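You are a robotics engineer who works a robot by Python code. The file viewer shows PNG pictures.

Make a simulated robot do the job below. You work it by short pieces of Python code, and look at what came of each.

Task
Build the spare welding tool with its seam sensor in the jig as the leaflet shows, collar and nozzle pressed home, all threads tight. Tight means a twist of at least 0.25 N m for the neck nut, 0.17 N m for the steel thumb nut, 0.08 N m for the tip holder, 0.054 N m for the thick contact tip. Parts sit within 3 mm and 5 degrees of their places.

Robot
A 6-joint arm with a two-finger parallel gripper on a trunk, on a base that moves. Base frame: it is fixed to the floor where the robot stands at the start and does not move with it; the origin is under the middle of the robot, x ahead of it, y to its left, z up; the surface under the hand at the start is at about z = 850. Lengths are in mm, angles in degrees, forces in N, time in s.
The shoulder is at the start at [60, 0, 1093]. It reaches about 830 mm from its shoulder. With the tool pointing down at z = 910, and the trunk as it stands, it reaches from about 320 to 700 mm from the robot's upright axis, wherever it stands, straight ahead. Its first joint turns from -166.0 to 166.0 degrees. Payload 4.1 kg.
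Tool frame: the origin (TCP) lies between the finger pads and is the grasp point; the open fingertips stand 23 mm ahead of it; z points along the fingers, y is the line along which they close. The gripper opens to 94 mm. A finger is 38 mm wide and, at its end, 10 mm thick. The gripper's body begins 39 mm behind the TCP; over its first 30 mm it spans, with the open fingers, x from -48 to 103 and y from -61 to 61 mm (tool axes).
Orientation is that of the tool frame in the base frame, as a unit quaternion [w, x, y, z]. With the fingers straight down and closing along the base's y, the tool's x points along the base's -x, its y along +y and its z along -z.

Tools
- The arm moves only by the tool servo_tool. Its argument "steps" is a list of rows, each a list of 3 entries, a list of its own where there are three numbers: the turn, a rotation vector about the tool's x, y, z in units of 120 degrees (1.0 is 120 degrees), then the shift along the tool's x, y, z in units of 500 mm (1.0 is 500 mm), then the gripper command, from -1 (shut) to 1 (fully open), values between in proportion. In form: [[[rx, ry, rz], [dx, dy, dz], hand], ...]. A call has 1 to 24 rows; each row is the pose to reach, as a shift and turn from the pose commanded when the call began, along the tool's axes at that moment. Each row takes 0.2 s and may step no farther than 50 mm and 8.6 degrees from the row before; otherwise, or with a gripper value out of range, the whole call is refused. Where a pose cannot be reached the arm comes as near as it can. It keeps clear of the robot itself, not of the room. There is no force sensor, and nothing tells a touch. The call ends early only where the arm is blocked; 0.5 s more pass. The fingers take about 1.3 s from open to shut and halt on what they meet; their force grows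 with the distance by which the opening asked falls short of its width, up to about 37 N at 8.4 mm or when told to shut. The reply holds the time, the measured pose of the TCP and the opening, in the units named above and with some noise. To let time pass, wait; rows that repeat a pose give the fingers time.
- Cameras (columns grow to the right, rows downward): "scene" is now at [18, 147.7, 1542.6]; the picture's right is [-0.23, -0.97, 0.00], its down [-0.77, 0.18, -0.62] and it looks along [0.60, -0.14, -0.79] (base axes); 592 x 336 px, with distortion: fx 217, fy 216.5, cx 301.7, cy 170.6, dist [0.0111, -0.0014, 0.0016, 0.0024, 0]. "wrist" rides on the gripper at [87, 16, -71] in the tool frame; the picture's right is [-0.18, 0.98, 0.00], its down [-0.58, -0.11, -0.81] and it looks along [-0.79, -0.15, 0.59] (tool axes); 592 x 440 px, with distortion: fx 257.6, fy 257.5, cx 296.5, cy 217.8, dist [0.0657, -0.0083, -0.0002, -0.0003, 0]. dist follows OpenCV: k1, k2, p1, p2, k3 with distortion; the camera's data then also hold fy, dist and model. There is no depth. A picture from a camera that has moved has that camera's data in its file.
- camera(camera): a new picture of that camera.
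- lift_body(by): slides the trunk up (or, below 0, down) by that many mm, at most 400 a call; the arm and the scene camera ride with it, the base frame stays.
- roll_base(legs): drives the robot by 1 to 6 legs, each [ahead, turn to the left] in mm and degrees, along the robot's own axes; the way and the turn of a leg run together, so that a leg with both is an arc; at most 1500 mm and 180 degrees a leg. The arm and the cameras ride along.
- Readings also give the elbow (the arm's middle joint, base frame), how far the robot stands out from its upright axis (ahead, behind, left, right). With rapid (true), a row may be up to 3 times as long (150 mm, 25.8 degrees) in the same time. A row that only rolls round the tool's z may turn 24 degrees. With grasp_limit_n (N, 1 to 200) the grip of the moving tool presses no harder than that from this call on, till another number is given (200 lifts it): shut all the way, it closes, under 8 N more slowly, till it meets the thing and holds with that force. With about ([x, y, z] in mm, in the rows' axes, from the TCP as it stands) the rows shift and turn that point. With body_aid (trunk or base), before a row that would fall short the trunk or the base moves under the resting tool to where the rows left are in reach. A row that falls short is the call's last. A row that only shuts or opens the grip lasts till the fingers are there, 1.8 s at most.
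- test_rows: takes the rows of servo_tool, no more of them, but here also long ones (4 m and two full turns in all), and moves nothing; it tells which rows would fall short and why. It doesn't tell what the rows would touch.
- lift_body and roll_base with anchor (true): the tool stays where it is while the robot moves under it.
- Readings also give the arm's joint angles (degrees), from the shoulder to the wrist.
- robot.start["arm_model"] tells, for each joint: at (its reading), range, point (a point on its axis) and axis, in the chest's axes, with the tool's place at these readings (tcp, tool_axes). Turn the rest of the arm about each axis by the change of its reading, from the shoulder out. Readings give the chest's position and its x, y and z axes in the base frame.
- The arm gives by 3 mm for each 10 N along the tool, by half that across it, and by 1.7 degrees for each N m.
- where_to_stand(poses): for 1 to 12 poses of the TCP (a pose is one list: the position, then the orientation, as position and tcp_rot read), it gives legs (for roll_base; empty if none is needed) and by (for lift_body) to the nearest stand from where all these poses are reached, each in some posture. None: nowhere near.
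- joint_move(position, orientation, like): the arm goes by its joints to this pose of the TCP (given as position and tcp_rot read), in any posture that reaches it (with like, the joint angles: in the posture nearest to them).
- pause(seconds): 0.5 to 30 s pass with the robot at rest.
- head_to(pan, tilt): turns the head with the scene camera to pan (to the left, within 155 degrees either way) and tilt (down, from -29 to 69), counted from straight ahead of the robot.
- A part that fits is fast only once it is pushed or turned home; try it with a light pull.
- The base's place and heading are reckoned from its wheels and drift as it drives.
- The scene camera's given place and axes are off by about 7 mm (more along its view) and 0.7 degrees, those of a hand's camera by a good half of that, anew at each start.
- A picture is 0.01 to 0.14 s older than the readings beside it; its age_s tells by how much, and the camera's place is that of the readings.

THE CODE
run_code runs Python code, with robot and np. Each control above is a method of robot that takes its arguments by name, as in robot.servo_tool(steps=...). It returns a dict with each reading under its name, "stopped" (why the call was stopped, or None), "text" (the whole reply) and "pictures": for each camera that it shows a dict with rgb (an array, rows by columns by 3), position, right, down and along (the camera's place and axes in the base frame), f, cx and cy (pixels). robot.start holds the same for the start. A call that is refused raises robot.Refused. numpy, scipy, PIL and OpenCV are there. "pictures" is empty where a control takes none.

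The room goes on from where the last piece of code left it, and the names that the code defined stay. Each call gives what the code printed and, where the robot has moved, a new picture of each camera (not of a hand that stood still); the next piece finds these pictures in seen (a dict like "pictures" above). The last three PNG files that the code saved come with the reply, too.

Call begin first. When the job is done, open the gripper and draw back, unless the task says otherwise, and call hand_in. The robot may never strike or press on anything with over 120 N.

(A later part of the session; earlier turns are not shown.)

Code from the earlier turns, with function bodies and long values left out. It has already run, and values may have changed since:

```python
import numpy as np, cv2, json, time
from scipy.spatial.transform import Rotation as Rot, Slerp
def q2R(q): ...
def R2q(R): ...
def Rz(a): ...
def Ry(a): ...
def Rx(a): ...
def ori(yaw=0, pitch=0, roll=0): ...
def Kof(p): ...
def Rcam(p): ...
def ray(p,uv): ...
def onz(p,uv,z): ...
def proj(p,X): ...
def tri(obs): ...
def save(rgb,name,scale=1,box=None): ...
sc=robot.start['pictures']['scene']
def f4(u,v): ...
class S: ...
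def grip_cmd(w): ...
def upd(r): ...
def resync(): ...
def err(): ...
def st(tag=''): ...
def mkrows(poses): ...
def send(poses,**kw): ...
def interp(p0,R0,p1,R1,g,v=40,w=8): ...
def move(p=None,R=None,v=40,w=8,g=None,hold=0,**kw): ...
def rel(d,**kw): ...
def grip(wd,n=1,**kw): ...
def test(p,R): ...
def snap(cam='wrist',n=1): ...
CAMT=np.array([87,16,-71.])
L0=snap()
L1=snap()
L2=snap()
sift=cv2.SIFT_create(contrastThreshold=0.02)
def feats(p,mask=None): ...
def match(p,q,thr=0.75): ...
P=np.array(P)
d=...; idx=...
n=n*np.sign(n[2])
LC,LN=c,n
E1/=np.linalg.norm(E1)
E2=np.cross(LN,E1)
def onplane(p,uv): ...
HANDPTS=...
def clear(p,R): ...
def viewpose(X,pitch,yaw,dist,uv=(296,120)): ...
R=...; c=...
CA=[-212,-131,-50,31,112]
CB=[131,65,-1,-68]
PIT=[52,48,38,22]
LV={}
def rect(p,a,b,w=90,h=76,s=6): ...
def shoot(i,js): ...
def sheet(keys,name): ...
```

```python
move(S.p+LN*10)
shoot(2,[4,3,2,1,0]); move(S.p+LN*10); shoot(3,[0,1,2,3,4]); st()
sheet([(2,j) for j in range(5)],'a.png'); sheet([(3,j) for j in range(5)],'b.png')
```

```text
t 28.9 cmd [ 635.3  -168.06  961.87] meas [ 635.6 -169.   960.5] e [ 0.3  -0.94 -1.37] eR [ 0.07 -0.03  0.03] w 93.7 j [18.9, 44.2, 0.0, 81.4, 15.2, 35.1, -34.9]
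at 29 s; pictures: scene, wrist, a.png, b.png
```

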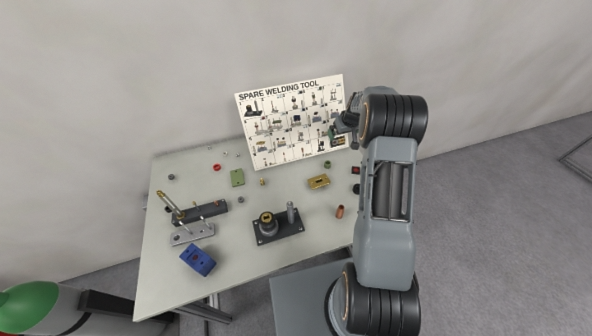

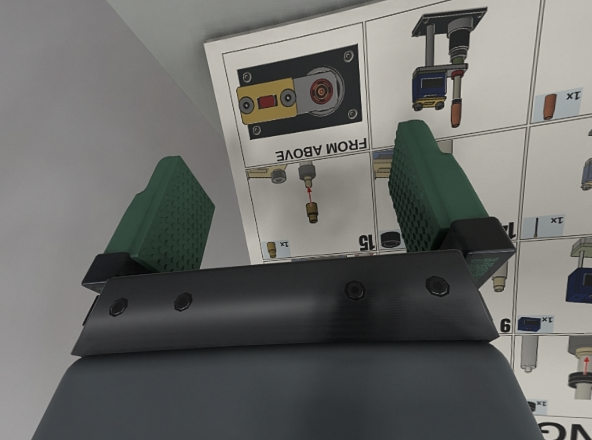

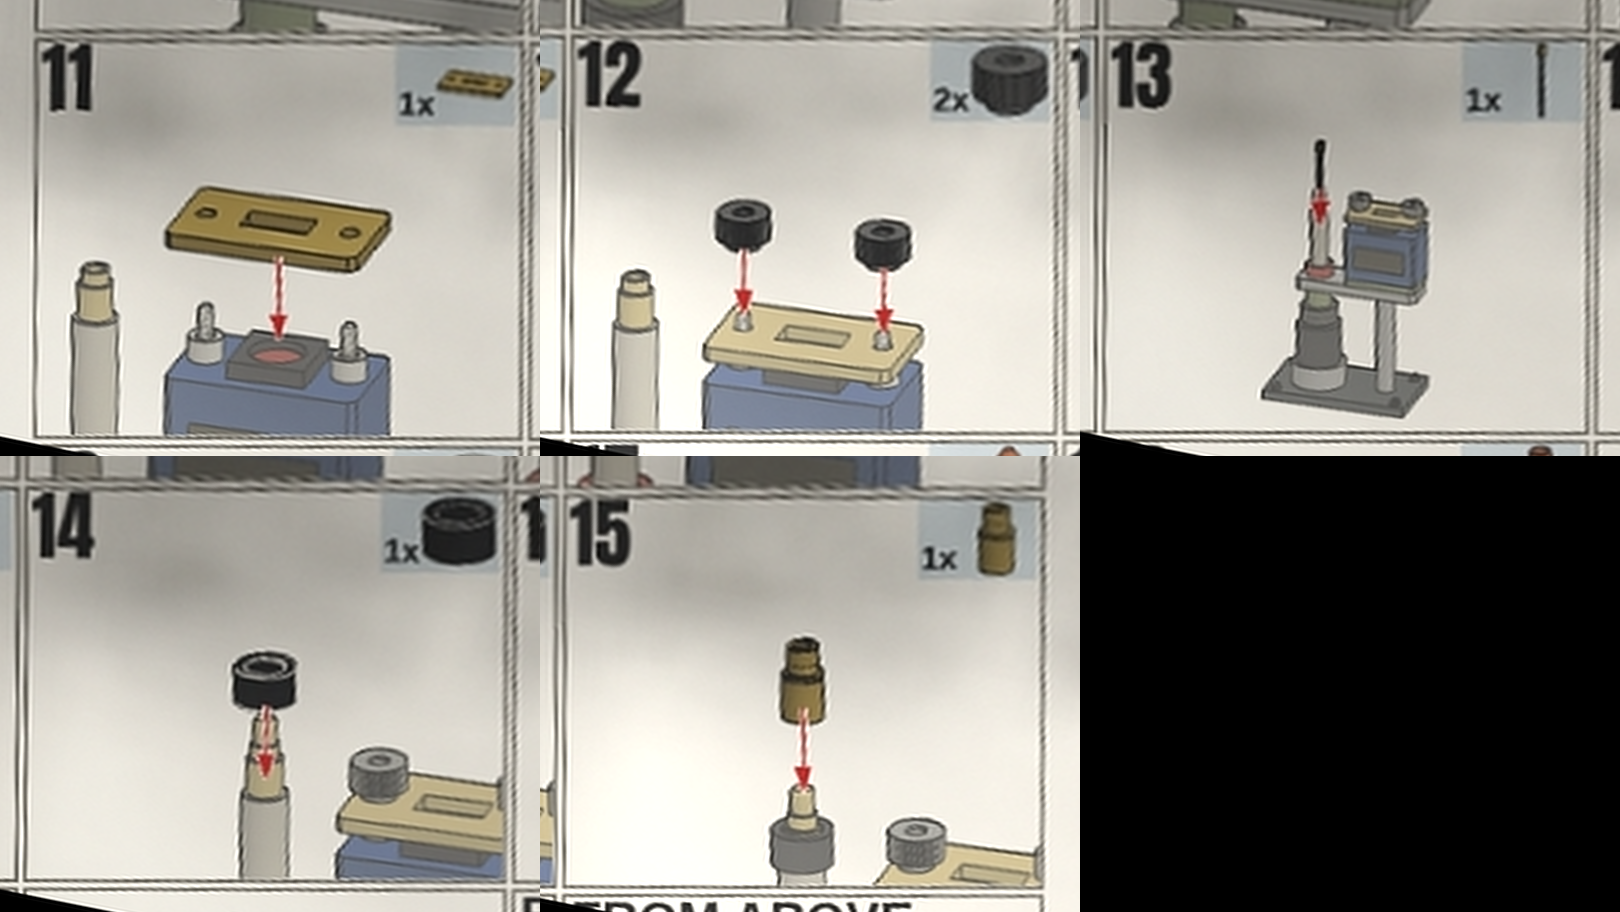

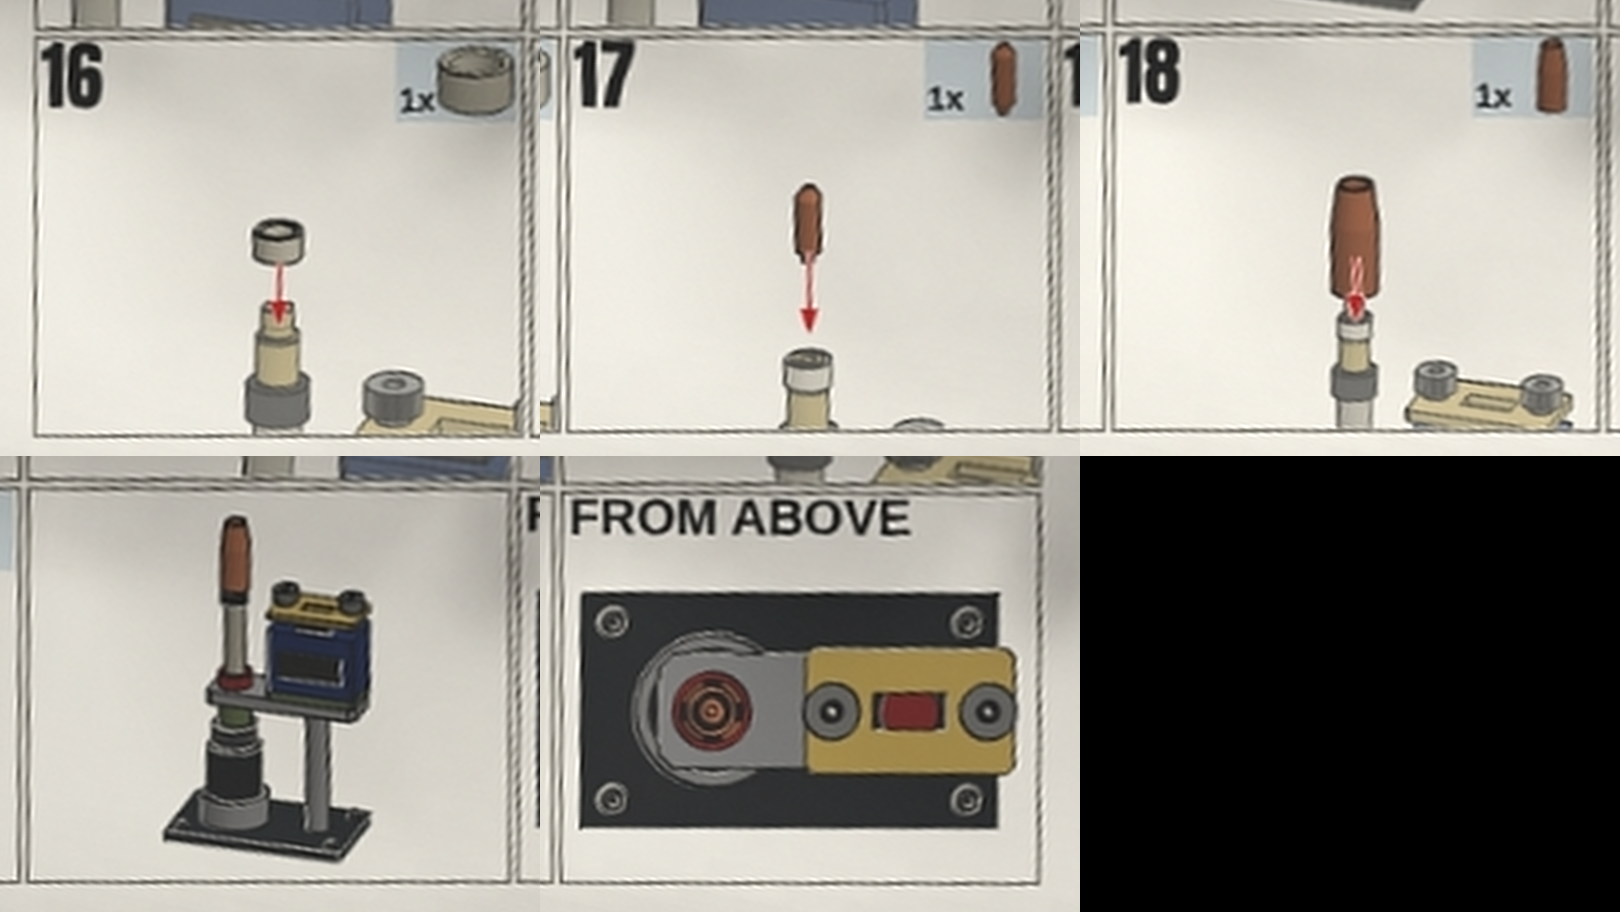

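```python
move(S.p+LN*70+[0,0,30])
CV=[]
X=LC-50*E1+30*E2
for yaw,pitch,spin,dist,uv in [(5,30,0,240,(296,110)),(5,30,35,240,(296,110)),(5,45,70,230,(296,110)),(30,25,20,240,(296,110)),(35,15,-10,250,(296,160)),(5,45,-40,230,(296,110)),(5,50,-80,230,(296,110)),(-25,25,-20,240,(296,110)),(-25,10,0,250,(296,190)),(5,0,0,260,(296,200))]:
    R=ori(yaw,pitch)@Rz(spin)
    Rc=np.stack([[-0.184,0.9829,0.0009],[-0.5819,-0.1082,-0.806],[-0.7922,-0.1489,0.5919]],1)
    d=R@Rc@np.array([(uv[0]-296.5)/257.6,(uv[1]-217.8)/257.5,1]); d/=np.linalg.norm(d)
    p=X-d*dist-R@CAMT
    c=clear(p,R); t=test(p,R); print(p,c,t)
    if c[0]>60 and c[1]>960 and t.startswith('every'):
        move(p,R); CV.append(snap()); st()
```

```text
[ 597.93   -1.37 1073.51] (np.float64(103.80557686102958), np.float64(1044.0890931183485)) every row is in reach
 t 31.3 cmd [ 597.93   -1.37 1073.51] meas [ 598.5    0.5 1073.7] e [0.57 1.87 0.19] eR [ 0.1   0.18 -0.1 ] w 93.7 j [1.0, 20.7, 0.0, 100.8, 6.3, 29.0, -10.5]
[ 605.33   17.73 1078.73] (np.float64(82.83920957653149), np.float64(1033.8174431570753)) every row is in reach
 t 32.8 cmd [ 605.33   17.73 1078.73] meas [ 605.6   17.2 1079.8] e [ 0.27 -0.53  1.07] eR [ 0.24 -0.06  0.18] w 93.7 j [-1.2, 21.4, 0.0, 98.7, 4.2, 30.0, 28.0]
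[ 601.04   21.36 1060.37] (np.float64(83.61655715436514), np.float64(999.6459247635966)) every row is in reach
 t 34.1 cmd [ 601.04   21.36 1060.37] meas [ 602.8   20.  1059.5] e [ 1.76 -1.36 -0.87] eR [ 0.01 -0.13 -0.25] w 93.7 j [-1.3, 19.1, 0.0, 111.3, 29.9, 5.1, 37.8]
[ 613.31  -26.03 1083.53] (np.float64(87.67283812215446), np.float64(1046.4703926315126)) every row is in reach
 t 36.7 cmd [ 613.31  -26.03 1083.53] meas [ 613.6  -26.6 1083.5] e [ 0.29 -0.57 -0.03] eR [-0.05 -0.09 -0.03] w 93.7 j [7.4, 26.7, 0.0, 88.7, 20.8, 46.2, -29.4]
[ 609.5   -58.22 1067.91] (np.float64(68.2838002813341), np.float64(1038.1549801917815)) every row is in reach
 t 38.0 cmd [ 609.5   -58.22 1067.91] meas [ 609.5  -58.6 1069. ] e [ 0.   -0.38  1.09] eR [-0.05  0.03  0.06] w 93.7 j [9.4, 31.9, 0.0, 81.4, 12.4, 56.7, -60.5]
[ 588.97  -23.54 1044.44] (np.float64(92.57780912857741), np.float64(988.4993841205122)) every row is in reach
 t 39.6 cmd [ 588.97  -23.54 1044.44] meas [ 589.   -22.8 1044.5] e [0.03 0.74 0.06] eR [-0.35 -0.04 -0.07] w 93.7 j [4.8, 19.2, 0.0, 114.3, 74.6, 7.0, -121.6]
[ 594.19  -36.94 1046.39] (np.float64(92.29347533225982), np.float64(983.8129133416605)) would fall short: row 1 (row 1: joint 6 at its end (1 is at the shoulder); short by 4.0 mm and 14.0 degrees; another posture of the arm reaches the last pose; with body_aid the robot looks for a place from which the rows are in reach)
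[ 613.09   32.78 1081.41] (np.float64(77.64097882480924), np.float64(1044.3434108694048)) every row is in reach
 t 41.8 cmd [ 613.09   32.78 1081.41] meas [ 612.3   33.1 1082.5] e [-0.79  0.32  1.09] eR [-0.04  0.14  0.17] w 93.7 j [-7.6, 26.3, 0.0, 89.6, -18.8, 44.4, 23.8]
[ 603.73   62.98 1053.91] (np.float64(60.74504514384972), np.float64(1027.9602812135045)) every row is in reach
 t 43.0 cmd [ 603.73   62.98 1053.91] meas [ 604.4   62.1 1053. ] e [ 0.67 -0.88 -0.91] eR [ 0.08 -0.12 -0.02] w 93.7 j [-8.3, 32.9, 0.0, 81.7, -6.3, 57.1, 36.3]
[ 585.95   11.45 1070.98] (np.float64(113.48978601437246), np.float64(1047.9820288293658)) every row is in reach
 t 44.2 cmd [ 585.95   11.45 1070.98] meas [ 584.8   11.1 1070.4] e [-1.15 -0.35 -0.58] eR [ 0.12 -0.11  0.27] w 93.7 j [-1.1, 32.5, 0.0, 78.8, 0.1, 68.5, -4.2]
at 44 s; pictures: scene, wrist
```

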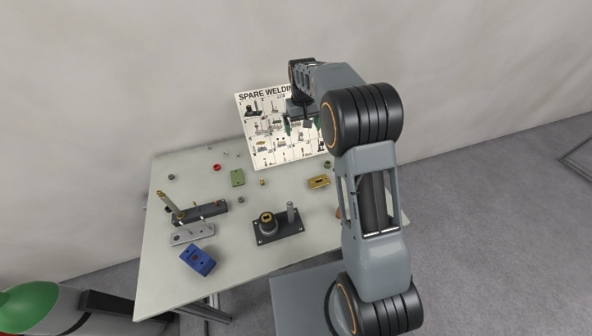

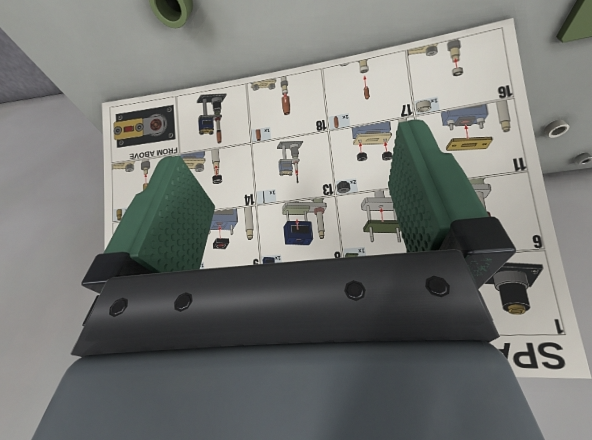

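```python
from scipy.optimize import least_squares
print(S.r['tcp_rot'],S.r['position'])
views=[L0,L1,L2]+list(LV.values())+CV
# hand mask
hm=np.zeros((440,592),np.uint8)
cv2.fillPoly(hm,[np.array([(0,440),(60,345),(75,270),(95,245),(115,200),(160,148),(185,150),(222,205),(208,262),(390,248),(382,190),(392,115),(425,113),(465,165),(495,210),(522,250),(490,295),(510,345),(560,440)])],255)
def rectfull(p,s=3):
    A,B=np.meshgrid(-275+np.arange(450*s)/s,205-np.arange(320*s)/s)
    X=LC+A[...,None]*E1+B[...,None]*E2
    uv=proj(p,X).astype(np.float32)
    c=((X-p['position'])@Rcam(p)); ok=(c[...,2]>20)&(np.hypot(c[...,0],c[...,1])<1.6*c[...,2])
    g=cv2.cvtColor(p['rgb'].astype(np.float32),cv2.COLOR_RGB2GRAY)
    im=cv2.remap(g,uv[...,0],uv[...,1],cv2.INTER_CUBIC)
    m=cv2.remap(255-hm,uv[...,0],uv[...,1],cv2.INTER_NEAREST)*ok
    return im,cv2.erode(m.astype(np.uint8),np.ones((9,9))),uv
RF=[rectfull(p) for p in views]
def bp(im): return cv2.GaussianBlur(im,(0,0),1.5)-cv2.GaussianBlur(im,(0,0),8)
BP=[bp(r[0]) for r in RF]
# anchor patches: choose from the sharpest view
tracks=[]
H=22
for a in np.arange(-250,160,16):
  for b in np.arange(-100,190,16):
    x=int((a+275)*3);y=int((205-b)*3)
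    if y-H-40<0 or x-H-40<0 or y+H+40>=960 or x+H+40>=1350: continue
    cand=[i for i,r in enumerate(RF) if r[1][y-H-20:y+H+21,x-H-20:x+H+21].min()>0]
    if len(cand)<4: continue
    sc_=[np.linalg.norm(RF[i][2][y,x+3]-RF[i][2][y,x])*np.linalg.norm(RF[i][2][y+3,x]-RF[i][2][y,x]) for i in cand]
    i0=cand[int(np.argmax(sc_))]; T=BP[i0][y-H:y+H+1,x-H:x+H+1]
    gx,gy=np.gradient(T); ev=np.linalg.eigvalsh([[np.mean(gx*gx),np.mean(gx*gy)],[np.mean(gx*gy),np.mean(gy*gy)]])
    if ev[0]<2.5: continue
    tr=[(i0,RF[i0][2][y,x].astype(float))]
    for i in cand:
        if i==i0: continue
        W=BP[i][y-H-30:y+H+31,x-H-30:x+H+31]; cc=cv2.matchTemplate(W,T,cv2.TM_CCOEFF_NORMED)
        yy,xx=np.unravel_index(cc.argmax(),cc.shape)
        if cc.max()<0.85 or min(yy,xx)<1 or max(yy,xx)>59: continue
        dx=0.5*(cc[yy,xx-1]-cc[yy,xx+1])/(cc[yy,xx-1]-2*cc[yy,xx]+cc[yy,xx+1]); dy=0.5*(cc[yy-1,xx]-cc[yy+1,xx])/(cc[yy-1,xx]-2*cc[yy,xx]+cc[yy+1,xx])
        X=LC+(-275+(x+xx-30+dx)/3)*E1+(205-(y+yy-30+dy)/3)*E2
        tr.append((i,proj(views[i],X)))
    if len(tr)>=3: tracks.append(tr)
print(len(tracks),sum(map(len,tracks)))
vi=np.array([i for t in tracks for i,_ in t]); ti=np.array([k for k,t in enumerate(tracks) for _ in t]); UV=np.array([u for t in tracks for _,u in t])
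p=views[0]; NN=cv2.undistortPointsIter(UV[:,None],Kof(p),np.array(p['dist']),None,None,(3,50,1e-9))[:,0]; NN=np.c_[NN,np.ones(len(NN))]
VP=np.array([v['position'] for v in views]); VR=np.array([Rcam(v) for v in views]); cnt=np.bincount(ti)
def resid(x,per=False):
    dR=Rot.from_rotvec(np.radians(x[:3])).as_matrix()
    Pp=VP+VR@x[3:6]; Rr=VR@dR
    if per:
        y=x[11:].reshape(-1,6); Pp=Pp+y[:,3:]; Rr=Rot.from_rotvec(np.radians(y[:,:3])).as_matrix()@Rr
    n=LN+x[6]*E1+x[7]*E2; n=n/np.linalg.norm(n); c=LC+x[8]*LN
    N2=NN*np.array([1+x[9],1+x[10],1])
    d=np.einsum('nij,nj->ni',Rr[vi],N2); o=Pp[vi]; t=((c-o)@n)/(d@n); X=o+d*t[:,None]
    M=np.stack([np.bincount(ti,X[:,k]) for k in range(3)],1)/cnt[:,None]
    cc=np.einsum('nji,nj->ni',Rr[vi],M[ti]-o); r=(cc[:,:2]/cc[:,2:]-N2[:,:2])*257
    out=[r.ravel(),x[9:11]*FW]
    if per: out.append((y/np.array([.1]*3+[.3]*3)).ravel()*0.3)
    return np.concatenate(out)
FW=1e5
r1=least_squares(resid,np.zeros(11),loss='soft_l1',f_scale=0.5); print(r1.x,np.median(np.abs(r1.fun)),r1.fun.std())
r2=least_squares(lambda x:resid(x,True),np.r_[r1.x,np.zeros(6*len(views))],loss='soft_l1',f_scale=0.3); print(r2.x[:11],np.median(np.abs(r2.fun)),r2.fun.std()); print(r2.x[11:].reshape(-1,6))
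FW=1
r3=least_squares(resid,np.zeros(11),loss='soft_l1',f_scale=0.5); print(r3.x,r3.x[9:]*100,np.median(np.abs(r3.fun)),r3.fun.std())
```

```text
[0.001, -0.046, 0.999, 0.001] [584.8, 11.1, 1070.4]
204 1617
[ 0.29  0.25 -0.39  2.46  0.36 -0.07  0.01  0.01  2.28 -0.    0.  ] 0.5716488221863765 0.8730577199123198
[ 0.29  0.26 -0.36  2.77  0.1   0.05  0.01  0.01  2.04 -0.    0.  ] 0.03679059086177024 0.11129444339165318
[[ 0.04 -0.    0.04  0.19 -1.4  -0.66]
 [-0.04  0.03 -0.09  0.15  0.58  1.56]
 [ 0.06  0.1   0.06 -0.16 -0.13 -0.15]
 [ 0.02 -0.02 -0.06 -0.16 -0.39  0.12]
 [ 0.05 -0.05  0.    0.82  0.06  0.14]
 [ 0.    0.12 -0.05 -0.11  0.2  -0.45]
 [-0.05 -0.07  0.09  0.64  0.92  0.29]
 [-0.03  0.14 -0.03 -0.8   0.11 -0.61]
 [-0.04  0.05 -0.03  1.02 -0.65 -0.03]
 [ 0.   -0.06  0.03  0.83 -0.61  1.4 ]
 [ 0.01 -0.01 -0.05 -0.4  -0.77  0.18]
 [ 0.09 -0.03  0.02 -0.01  0.22  0.03]
 [ 0.02 -0.01  0.11 -0.09  1.07 -0.04]
 [ 0.05  0.   -0.03  0.12  0.25  0.59]
 [-0.05  0.09 -0.04 -0.53  0.11 -0.34]
 [-0.02 -0.01 -0.02  0.18 -0.45 -0.11]
 [-0.01  0.02 -0.01 -0.24  0.15 -0.22]
 [-0.04 -0.02  0.03 -0.13  0.32  0.12]
 [-0.    0.06  0.    0.05  0.01 -0.21]
 [ 0.03  0.02 -0.15 -0.53 -0.7   0.18]
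 [ 0.03 -0.01  0.08  0.55  0.45 -0.72]
 [ 0.05  0.06 -0.05  0.14  0.11 -0.14]
 [-0.04 -0.07 -0.01 -0.21 -0.5   0.82]
 [ 0.03  0.14  0.04 -0.31  0.26 -0.23]
 [-0.05 -0.02  0.02  0.03  1.06  0.38]
 [-0.02 -0.06 -0.07 -1.21 -0.15  0.13]
 [-0.09  0.01  0.04 -0.38  0.19  0.68]
 [ 0.07 -0.09 -0.07  0.13 -0.77 -0.13]
 [ 0.02 -0.15  0.02  0.71  0.28 -0.1 ]
 [-0.05  0.02  0.02 -0.68 -0.34 -0.03]
 [-0.01  0.03  0.08  0.25 -0.04 -0.63]
 [ 0.04 -0.09  0.    0.88 -0.79  0.12]]
[ 0.3   0.24 -0.39  2.48  0.39 -0.25  0.01  0.01  2.23 -0.   -0.  ] [-0.13 -0.08] 0.5705255835063479 0.8724800824416461
at 44 s; pictures: none, as the robot has not moved
```

```python
xs=r2.x
HE_R=Rot.from_rotvec(np.radians(xs[:3])).as_matrix(); HE_t=xs[3:6].copy()
def fix(p):
    q=dict(p); R=Rcam(p); q['raw_position']=np.array(p['position']); q['raw_R']=R
    q['position']=np.array(p['position'])+R@HE_t; R=R@HE_R
    q['right'],q['down'],q['along']=R.T; return q
# map points
y=xs[11:].reshape(-1,6); Pp=VP+VR@HE_t+y[:,3:]; Rr=Rot.from_rotvec(np.radians(y[:,:3])).as_matrix()@(VR@HE_R)
n=LN+xs[6]*E1+xs[7]*E2; n/=np.linalg.norm(n); c=LC+xs[8]*LN
LN2,LC2=n,c; F1=np.cross([0,0,1],n);F1/=np.linalg.norm(F1);F2=np.cross(n,F1)
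def withpose(p,P,R):
    q=dict(p); q['position']=P; q['right'],q['down'],q['along']=R.T; return q
def rectf2(p,s=3):
    A,B=np.meshgrid(-275+np.arange(450*s)/s,205-np.arange(320*s)/s)
    X=LC2+A[...,None]*F1+B[...,None]*F2
    uv=proj(p,X).astype(np.float32)
    c=((X-p['position'])@Rcam(p)); ok=(c[...,2]>20)&(np.hypot(c[...,0],c[...,1])<1.6*c[...,2])
    g=cv2.cvtColor(p['rgb'].astype(np.float32),cv2.COLOR_RGB2GRAY)
    im=cv2.remap(g,uv[...,0],uv[...,1],cv2.INTER_CUBIC)
    m=cv2.remap(255-hm,uv[...,0],uv[...,1],cv2.INTER_NEAREST)*ok
    return bp(im),cv2.erode(m.astype(np.uint8),np.ones((25,25)))>0
acc=0;wt=0
for i,v in enumerate(views):
    im,m=rectf2(withpose(v,Pp[i],Rr[i])); acc=acc+im*m; wt=wt+m
MOS=(acc/np.maximum(wt,1)).astype(np.float32)
def locate(p):
    im,m=rectf2(p); X3=[];U=[]
    for y in range(60,900,40):
        for x in range(60,1290,40):
            if not m[y-H:y+H+1,x-H:x+H+1].all() or wt[y,x]<3: continue
            T=MOS[y-H:y+H+1,x-H:x+H+1]
            gx,gy=np.gradient(T); ev=np.linalg.eigvalsh([[np.mean(gx*gx),np.mean(gx*gy)],[np.mean(gx*gy),np.mean(gy*gy)]])
            if ev[0]<1.5: continue
            cc=cv2.matchTemplate(im[y-H-15:y+H+16,x-H-15:x+H+16],T,cv2.TM_CCOEFF_NORMED); yy,xx=np.unravel_index(cc.argmax(),cc.shape)
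            if cc.max()<0.85 or min(yy,xx)<1 or max(yy,xx)>29: continue
            dx=0.5*(cc[yy,xx-1]-cc[yy,xx+1])/(cc[yy,xx-1]-2*cc[yy,xx]+cc[yy,xx+1]); dy=0.5*(cc[yy-1,xx]-cc[yy+1,xx])/(cc[yy-1,xx]-2*cc[yy,xx]+cc[yy+1,xx])
            X3.append(LC2+(-275+x/3)*F1+(205-y/3)*F2); U.append(proj(p,LC2+(-275+(x+xx-15+dx)/3)*F1+(205-(y+yy-15+dy)/3)*F2))
    X3=np.array(X3);U=np.array(U); R0=Rcam(p); tcp=p['cp']
    def f(z):
        dR=Rot.from_rotvec(np.radians(z[3:])).as_matrix()
        return (proj(withpose(p,tcp+z[:3]+dR@(p['position']-tcp),dR@R0),X3)-U).ravel()
    r=least_squares(f,np.zeros(6),loss='soft_l1',f_scale=0.2); return r.x,len(X3),r.fun.std()
P0=np.array([590,0,1050.]);R0=ori(5,20)
def probe(tag):
    p=fix(snap()); z,n,s=locate(p); e,er=err()
    print(tag,'cmd',S.p-P0,'meas-cmd',e,'true-meas',z[:3],'true-cmd',e+z[:3],'rot t-m',z[3:],n,round(s,2))
move(P0,R0); probe('arrive')
upd(robot.pause(seconds=1)); probe('pause')
move(P0,R0); probe('same')
for d in ([0,.5,0],[0,.5,0],[0,.5,0],[0,-.5,0],[0,-.5,0],[0,-.5,0],[0,0,-1],[0,0,-1],[-1,0,0],[-1,0,0]):
    rel(d); probe('step')
for d in ([0,40,0],[0,-40,0],[0,0,40],[0,0,40]):
    move(P0+d); move(P0); probe('back%s'%d)
```

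```text
arrive cmd [0. 0. 0.] meas-cmd [-1.   0.8  1.6] true-meas [-0.68 -0.71  0.06] true-cmd [-1.68  0.09  1.66] rot t-m [ 0.06  0.08 -0.06] 180 0.07
pause cmd [0. 0. 0.] meas-cmd [-0.9  0.7  1.4] true-meas [-0.77 -0.66  0.09] true-cmd [-1.67  0.04  1.49] rot t-m [ 0.05  0.08 -0.06] 181 0.07
same cmd [0. 0. 0.] meas-cmd [-0.9  0.7  1.4] true-meas [-0.77 -0.66  0.09] true-cmd [-1.67  0.04  1.49] rot t-m [ 0.05  0.08 -0.06] 181 0.07
step cmd [0.  0.5 0. ] meas-cmd [-0.4  0.5  0.7] true-meas [-0.48 -0.08  0.73] true-cmd [-0.88  0.42  1.43] rot t-m [ 0.01 -0.04  0.01] 180 0.07
step cmd [0. 1. 0.] meas-cmd [-0.4  0.   0.7] true-meas [-0.45 -0.09  0.7 ] true-cmd [-0.85 -0.09  1.4 ] rot t-m [ 0.01 -0.04  0.01] 180 0.07
step cmd [0.  1.5 0. ] meas-cmd [0.1 0.2 0.9] true-meas [ 1.    0.39 -0.54] true-cmd [1.1  0.59 0.36] rot t-m [ 0.06  0.01 -0.06] 178 0.07
step cmd [0. 1. 0.] meas-cmd [0.2 0.7 0.9] true-meas [ 1.03  0.47 -0.55] true-cmd [1.23 1.17 0.35] rot t-m [ 0.06  0.   -0.06] 178 0.07
step cmd [0.  0.5 0. ] meas-cmd [0.2 1.2 0.9] true-meas [ 1.01  0.45 -0.55] true-cmd [1.21 1.65 0.35] rot t-m [ 0.06  0.   -0.06] 178 0.07
step cmd [0. 0. 0.] meas-cmd [ 0.6 -0.8  0.2] true-meas [ 0.12 -0.96  0.35] true-cmd [ 0.72 -1.76  0.55] rot t-m [-0.03  0.05  0.01] 179 0.06
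step cmd [ 0.  0. -1.] meas-cmd [0.9 0.6 0.6] true-meas [-0.27  0.43 -0.2 ] true-cmd [0.63 1.03 0.4 ] rot t-m [-0.1  -0.06  0.01] 178 0.08
step cmd [ 0.  0. -2.] meas-cmd [ 1.4 -0.8  0. ] true-meas [0.41 0.38 0.43] true-cmd [ 1.81 -0.42  0.43] rot t-m [0.01 0.03 0.04] 180 0.07
step cmd [-1.  0. -2.] meas-cmd [ 0.5 -1.2  0.8] true-meas [0.3  0.86 0.12] true-cmd [ 0.8  -0.34  0.92] rot t-m [ 0.06 -0.04 -0.  ] 179 0.08
step cmd [-2.  0. -2.] meas-cmd [-0.1  0.1  0.1] true-meas [-0.3   0.24 -0.14] true-cmd [-0.4   0.34 -0.04] rot t-m [0.01 0.09 0.06] 180 0.06
back[0, 40, 0] cmd [0. 0. 0.] meas-cmd [ 2.1 -1.  -0.5] true-meas [-0.25  0.77  0.35] true-cmd [ 1.85 -0.23 -0.15] rot t-m [ 0.01 -0.    0.08] 181 0.07
back[0, -40, 0] cmd [0. 0. 0.] meas-cmd [-0.7  0.   0.8] true-meas [0.08 1.22 0.32] true-cmd [-0.62  1.22  1.12] rot t-m [-0.05  0.07 -0.01] 182 0.07
back[0, 0, 40] cmd [0. 0. 0.] meas-cmd [-0.7  1.3  0.3] true-meas [ 0.78  0.61 -0.58] true-cmd [ 0.08  1.91 -0.28] rot t-m [0.03 0.1  0.01] 179 0.07
back[0, 0, 40] cmd [0. 0. 0.] meas-cmd [-2.3 -0.9  0.7] true-meas [ 0.83 -0.69 -0.28] true-cmd [-1.47 -1.59  0.42] rot t-m [-0.05 -0.04 -0.11] 180 0.07
at 56 s; pictures: scene, wrist
```

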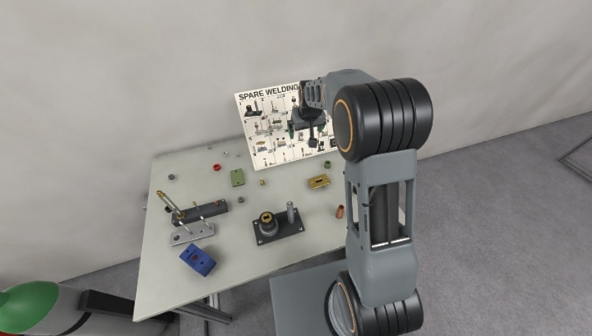

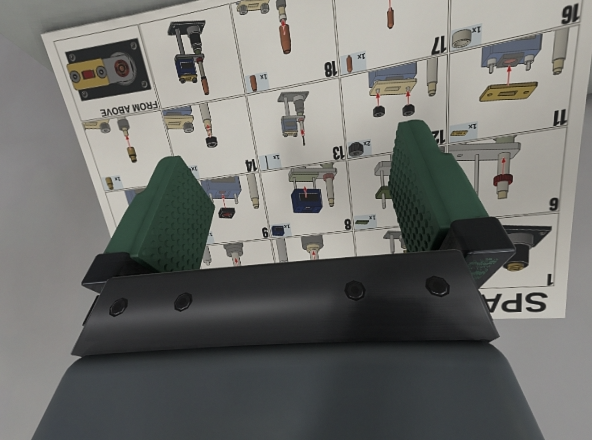

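```python
def lift(by):
    r=robot.lift_body(by=by); S.p=S.p+[0,0,by]; upd(r)
    if r['stopped']: print('STOPPED',r['stopped'])
    return r
def probe(tag):
    p=fix(snap()); z,n,s=locate(p); e,er=err()
    tr=np.degrees(Rot.from_matrix(p['raw_R']@RCN.T@S.R.T).as_rotvec())+z[3:]
    print('%-10s'%tag,'t',S.r['t'],'cmd',S.p-P0,'true-cmd',e+z[:3],'rot',tr,'t-m',z[:3],'chest',S.r['chest position'])
    return e+z[:3]
RCN=np.stack([[-0.184,0.9829,0.0009],[-0.5819,-0.1082,-0.806],[-0.7922,-0.1489,0.5919]],1); u_,s_,v_=np.linalg.svd(RCN); RCN=u_@v_
probe('start')
for b in (-5,-5,-1,-0.5,3,8.5):
    r=lift(b); probe('lift%g'%b)
print(r['text'])
for k in range(3):
    rel([0,0,-2],v=0.2); probe('slow')
for k in range(3):
    rel([0,0,2],hold=8); probe('hold')
for k in range(8):
    rel([0,0.25,0]); probe('tiny')
for k in range(4):
    move(R=S.R@Rz(3)); probe('roll')
for wd in (80,94):
    grip(wd); probe('grip')
```

```text
start      t 56.0 cmd [0. 0. 0.] true-cmd [-1.47 -1.59  0.42] rot [-0.08  0.03 -0.05] t-m [ 0.83 -0.69 -0.28] chest [-0.6, 0.9, 1093.2]
lift-5     t 56.7 cmd [ 0.  0. -5.] true-cmd [-3.17  0.17  1.47] rot [-0.07  0.02 -0.07] t-m [-0.67  0.57 -0.13] chest [-1.0, 0.1, 1089.3]
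lift-5     t 57.2 cmd [  0.   0. -10.] true-cmd [-2.1  -0.35  0.07] rot [-0.07  0.1  -0.07] t-m [-0.2   0.05 -0.03] chest [-0.4, -0.2, 1085.5]
lift-1     t 58.0 cmd [  0.   0. -11.] true-cmd [-2.17 -0.23  0.62] rot [-0.06  0.03 -0.06] t-m [-0.07  0.17 -0.08] chest [-0.7, 0.8, 1080.9]
lift-0.5   t 58.5 cmd [  0.    0.  -11.5] true-cmd [-0.94  0.78  0.53] rot [-0.06  0.05 -0.06] t-m [ 0.46 -0.32  0.03] chest [-0.6, 0.8, 1081.0]
lift3      t 59.4 cmd [ 0.   0.  -8.5] true-cmd [-1.76  0.31  2.02] rot [-0.08  0.07 -0.07] t-m [-0.56  0.01  0.62] chest [0.2, 0.3, 1083.7]
lift8.5    t 60.1 cmd [0. 0. 0.] true-cmd [-2.97 -0.83  1.2 ] rot [-0.07  0.08 -0.07] t-m [ 0.23 -0.73  0.7 ] chest [0.7, 1.3, 1090.9]
t: 60.1
position: [586.8, -0.1, 1050.5]
tcp_rot: [0.172, -0.042, 0.984, 0.006]
width: 93.7
joint angles: [0.6, 24.3, 0.0, 96.9, 2.8, 39.0, -7.4]
elbow: [219.2, -0.2, 1362.8]
trunk travel left (down, up): [-523.0, 67.0]
robot x, y, heading: [-1.7, -0.2, -0.3]
stands out: [619.0, 255.0, 275.0, 268.0]
chest position: [0.7, 1.3, 1090.9]
chest axes: [[1.0, 0.0, -0.0001], [0.0, 1.0, -0.0001], [0.0001, 0.0001, 1.0]]
head pan, tilt: [-13.6, 51.9]
slow       t 62.4 cmd [ 0.  0. -2.] true-cmd [-0.   -0.28  0.21] rot [-0.08  0.05 -0.07] t-m [0.5  0.02 0.51] chest [0.6, 1.3, 1090.8]
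slow       t 64.7 cmd [ 0.  0. -4.] true-cmd [-2.38  1.21  0.68] rot [-0.07  0.06 -0.07] t-m [-0.18  0.71 -0.02] chest [0.6, 1.3, 1090.8]
slow       t 66.8 cmd [ 0.  0. -6.] true-cmd [-0.4   0.25  1.76] rot [-0.07  0.04 -0.07] t-m [-0.3   0.75  0.36] chest [0.6, 1.3, 1090.8]
hold       t 68.7 cmd [ 0.  0. -4.] true-cmd [0.94 0.29 2.05] rot [-0.07  0.04 -0.08] t-m [1.04 0.09 0.65] chest [0.6, 1.3, 1090.8]
hold       t 70.6 cmd [ 0.  0. -2.] true-cmd [-1.58  0.26  1.43] rot [-0.08  0.05 -0.07] t-m [0.22 0.86 0.73] chest [0.6, 1.3, 1090.8]
hold       t 72.5 cmd [0. 0. 0.] true-cmd [-3.3   0.2   0.41] rot [-0.07  0.06 -0.07] t-m [-2.2   0.3  -0.19] chest [0.6, 1.3, 1090.8]
tiny       t 72.8 cmd [0.   0.25 0.  ] true-cmd [-3.31 -0.04  0.41] rot [-0.07  0.05 -0.07] t-m [-2.21  0.31 -0.19] chest [0.6, 1.3, 1090.8]
tiny       t 73.1 cmd [0.  0.5 0. ] true-cmd [-3.31 -0.29  0.41] rot [-0.07  0.06 -0.07] t-m [-2.21  0.31 -0.19] chest [0.6, 1.3, 1090.8]
tiny       t 73.4 cmd [0.   0.75 0.  ] true-cmd [-3.31 -0.55  0.41] rot [-0.07  0.05 -0.07] t-m [-2.21  0.3  -0.19] chest [0.6, 1.3, 1090.8]
tiny       t 73.7 cmd [0. 1. 0.] true-cmd [-3.31 -0.8   0.41] rot [-0.07  0.06 -0.07] t-m [-2.21  0.3  -0.19] chest [0.6, 1.3, 1090.8]
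tiny       t 74.2 cmd [0.   1.25 0.  ] true-cmd [-1.48 -0.75 -0.1 ] rot [-0.07  0.04 -0.08] t-m [-0.18  0.3  -0.1 ] chest [0.6, 1.3, 1090.8]
tiny       t 74.5 cmd [0.  1.5 0. ] true-cmd [-1.5  -0.98 -0.15] rot [-0.07  0.04 -0.07] t-m [-0.2   0.32 -0.05] chest [0.6, 1.3, 1090.8]
tiny       t 74.9 cmd [0.   1.75 0.  ] true-cmd [-1.22 -0.59  2.76] rot [-0.06  0.05 -0.09] t-m [0.68 0.26 0.96] chest [0.6, 1.3, 1090.8]
tiny       t 75.2 cmd [0. 2. 0.] true-cmd [-1.27 -0.79  2.72] rot [-0.07  0.05 -0.07] t-m [0.63 0.31 0.92] chest [0.6, 1.3, 1090.8]
roll       t 75.7 cmd [0. 2. 0.] true-cmd [-1.84 -1.44  1.75] rot [-0.17 -0.22  0.34] t-m [ 0.16 -0.54  0.05] chest [0.6, 1.3, 1090.8]
roll       t 76.2 cmd [0. 2. 0.] true-cmd [-1.85 -0.71  0.89] rot [0.21 0.05 0.25] t-m [ 0.15  0.39 -0.91] chest [0.6, 1.3, 1090.8]
roll       t 76.7 cmd [0. 2. 0.] true-cmd [-2.03  0.51  1.07] rot [ 0.01 -0.17  0.11] t-m [ 0.37  0.81 -0.03] chest [0.6, 1.3, 1090.8]
roll       t 77.2 cmd [0. 2. 0.] true-cmd [-2.32  0.33  0.76] rot [0.05 0.02 0.49] t-m [-0.12  0.83 -0.24] chest [0.7, 1.3, 1090.8]
grip       t 77.9 cmd [0. 2. 0.] true-cmd [-2.6   0.72  1.14] rot [ 0.1  -0.02 -0.13] t-m [-0.4   1.12  0.24] chest [0.6, 1.3, 1090.8]
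grip       t 78.7 cmd [0. 2. 0.] true-cmd [-2.59  0.86  1.07] rot [ 0.1  -0.01 -0.13] t-m [-0.39  1.16  0.27] chest [0.6, 1.3, 1090.8]
at 79 s; pictures: scene, wrist
```

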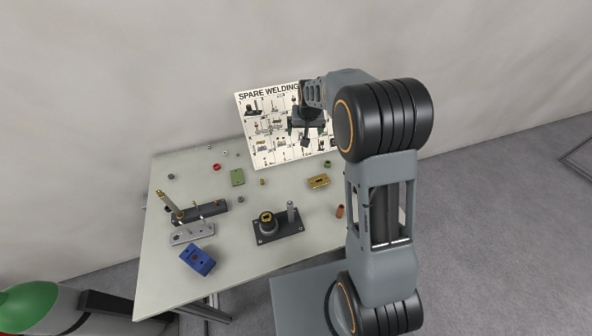

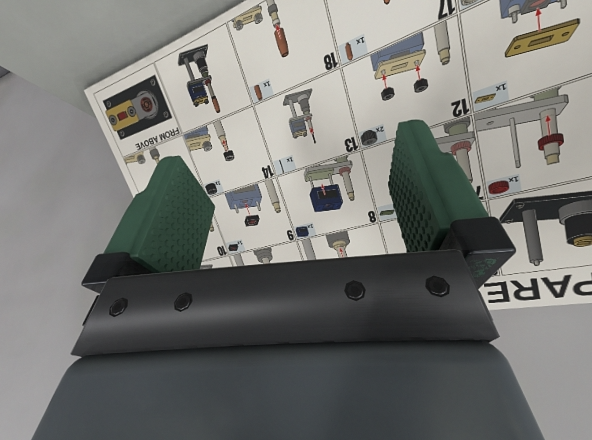

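```python
def look(n=1): return fix(snap(n=n))
move([520,0,1080],ori(0,0))
move([440,-110,1000],ori(0,0)); V1=look(2); st()
move([440,-110,1080],ori(0,0)); move([400,160,1060],ori(0,0)); V2=look(2); st()
save(np.rot90(V1['rgb'],2),'a.png',2.5,(0,160,592,440));save(np.rot90(V2['rgb'],2),'b.png',2.5,(0,160,592,440))
```

```text
t 81.0 cmd [ 440. -110. 1000.] meas [ 438.3 -111.  1000.1] e [-1.7 -1.   0.1] eR [ 0.46 -0.11  0.11] w 94.2 j [16.5, 16.1, 0.0, 116.7, 0.4, 47.1, -16.8]
 t 83.7 cmd [ 400.  160. 1060.] meas [ 397.9  159.3 1061.8] e [-2.1 -0.7  1.8] eR [-0.11 -0.11 -0.11] w 94.2 j [-25.2, 7.0, 0.0, 116.8, -0.1, 56.1, 25.3]
at 84 s; pictures: scene, wrist, a.png, b.png
```

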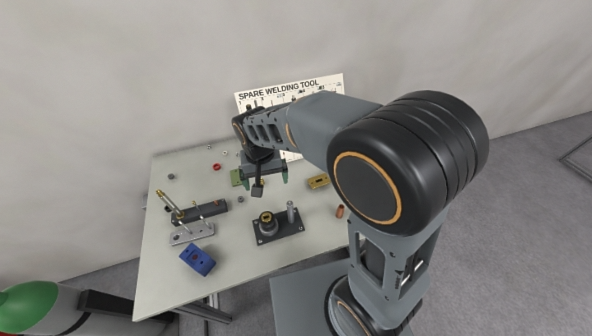

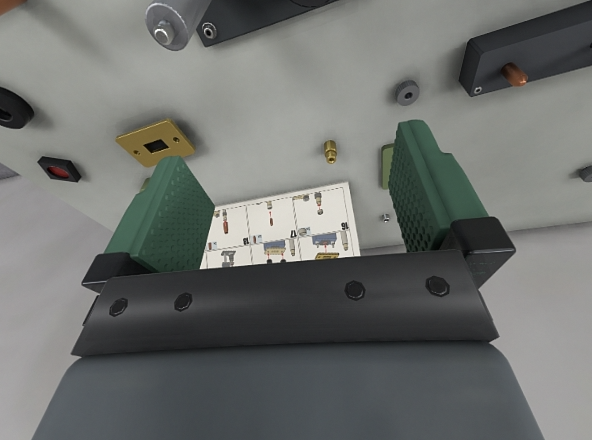

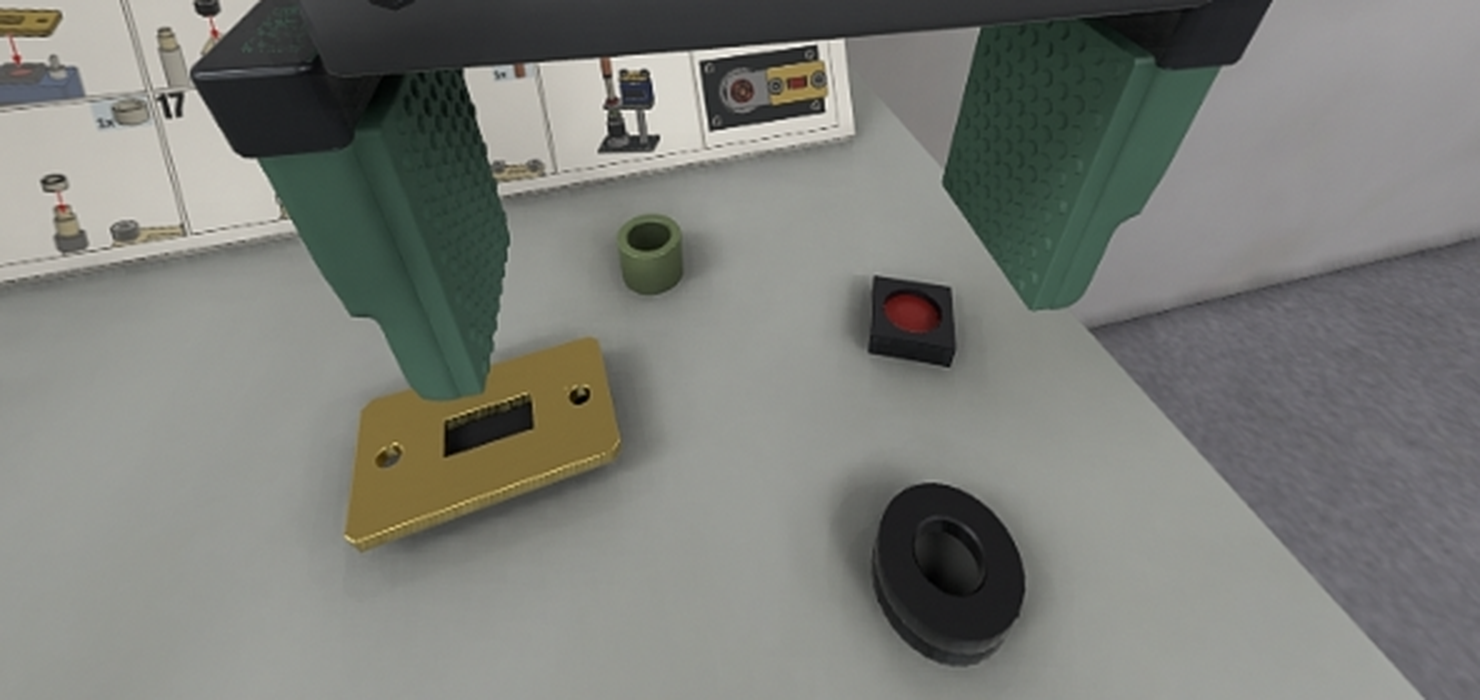

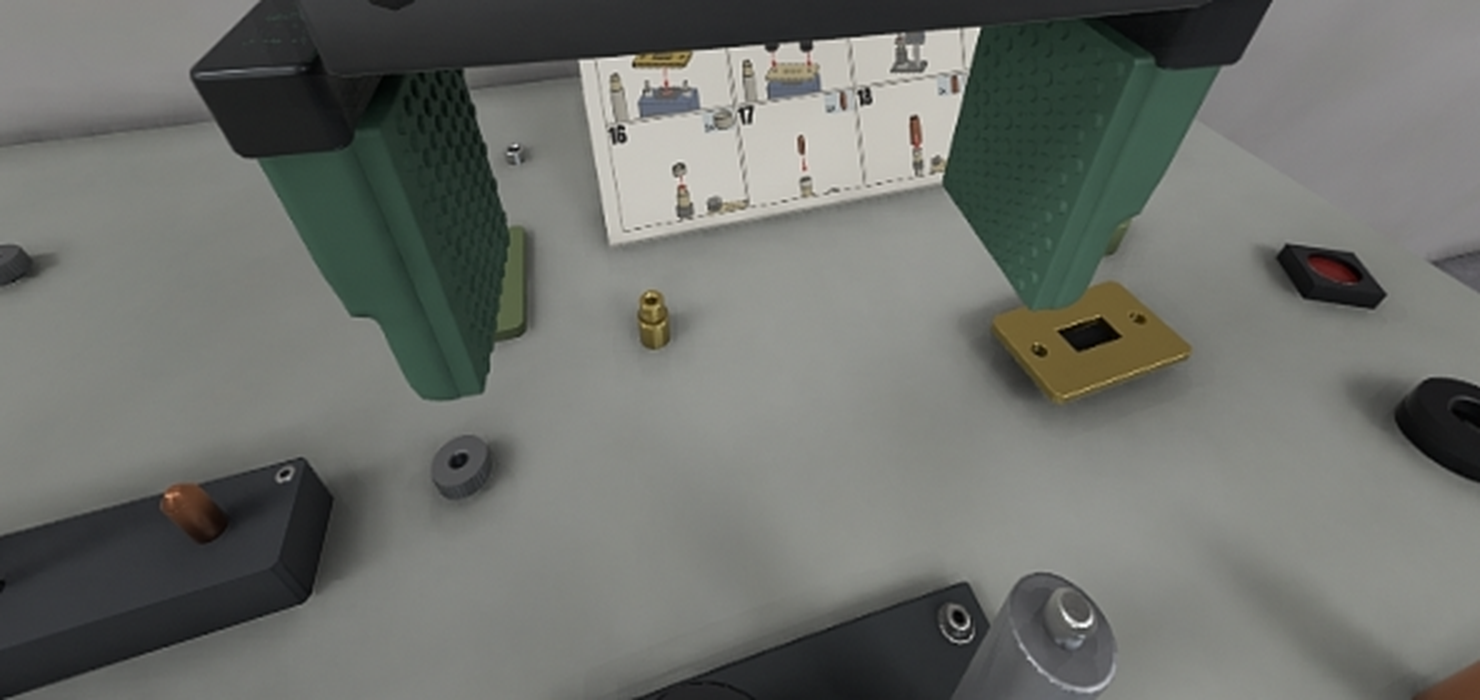

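```python
print(tri([(V2,(162,32)),(sc,f4(639,572))]))
print(tri([(V2,(510,68)),(sc,f4(343,566))]))
o,d=ray(sc,f4(115,525)); b=onz(sc,f4(203,622),875); print(b,o+d*np.linalg.norm((b-o)[:2])/np.linalg.norm(d[:2]))
move([400,160,1100]); 
for p,R in (([340,160,1090],ori(0,-10)),([340,400,1100],ori(0,0)),([500,400,1100],ori(20,0))):
    print(test(p,R))
move([340,160,1090],ori(0,-10)); V3=look(2); st()
move([340,400,1100],ori(0,0)); V4=look(2); st()
move([500,400,1100],ori(20,0)); V5=look(2); st()
for v,n in ((V3,'a'),(V4,'b'),(V5,'c')): save(np.rot90(v['rgb'],2),n+'.png',2.5,(0,160,592,440))
```

```text
(array([349.72, 104.25, 971.03]), [13.487755269945783, 1.9678897518896137])
(array([468.29, 354.42, 868.99]), [1.7081133725606612, 0.41874587266301644])
[438.33 467.28 875.  ] [ 439.9   465.21 1022.28]
every row is in reach
every row is in reach
every row is in reach
 t 85.2 cmd [ 340.  160. 1090.] meas [ 337.9  158.3 1091.9] e [-2.1 -1.7  1.9] eR [-0.23 -0.13  0.02] w 94.2 j [-27.4, 0.1, 0.0, 119.7, 4.8, 69.1, 25.4]
 t 87.0 cmd [ 340.  400. 1100.] meas [ 338.1  401.1 1099.7] e [-1.9  1.1 -0.3] eR [-0.46 -0.   -0.  ] w 94.2 j [-55.3, 23.9, 0.0, 86.6, -0.2, 69.8, 55.3]
 t 88.2 cmd [ 500.  400. 1100.] meas [ 500.1  398.9 1100.5] e [ 0.1 -1.1  0.5] eR [-0.27  0.19  0.04] w 94.2 j [-42.2, 47.5, 0.0, 48.2, -0.1, 84.6, 22.1]
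at 88 s; pictures: scene, wrist, a.png, b.png, c.png
```

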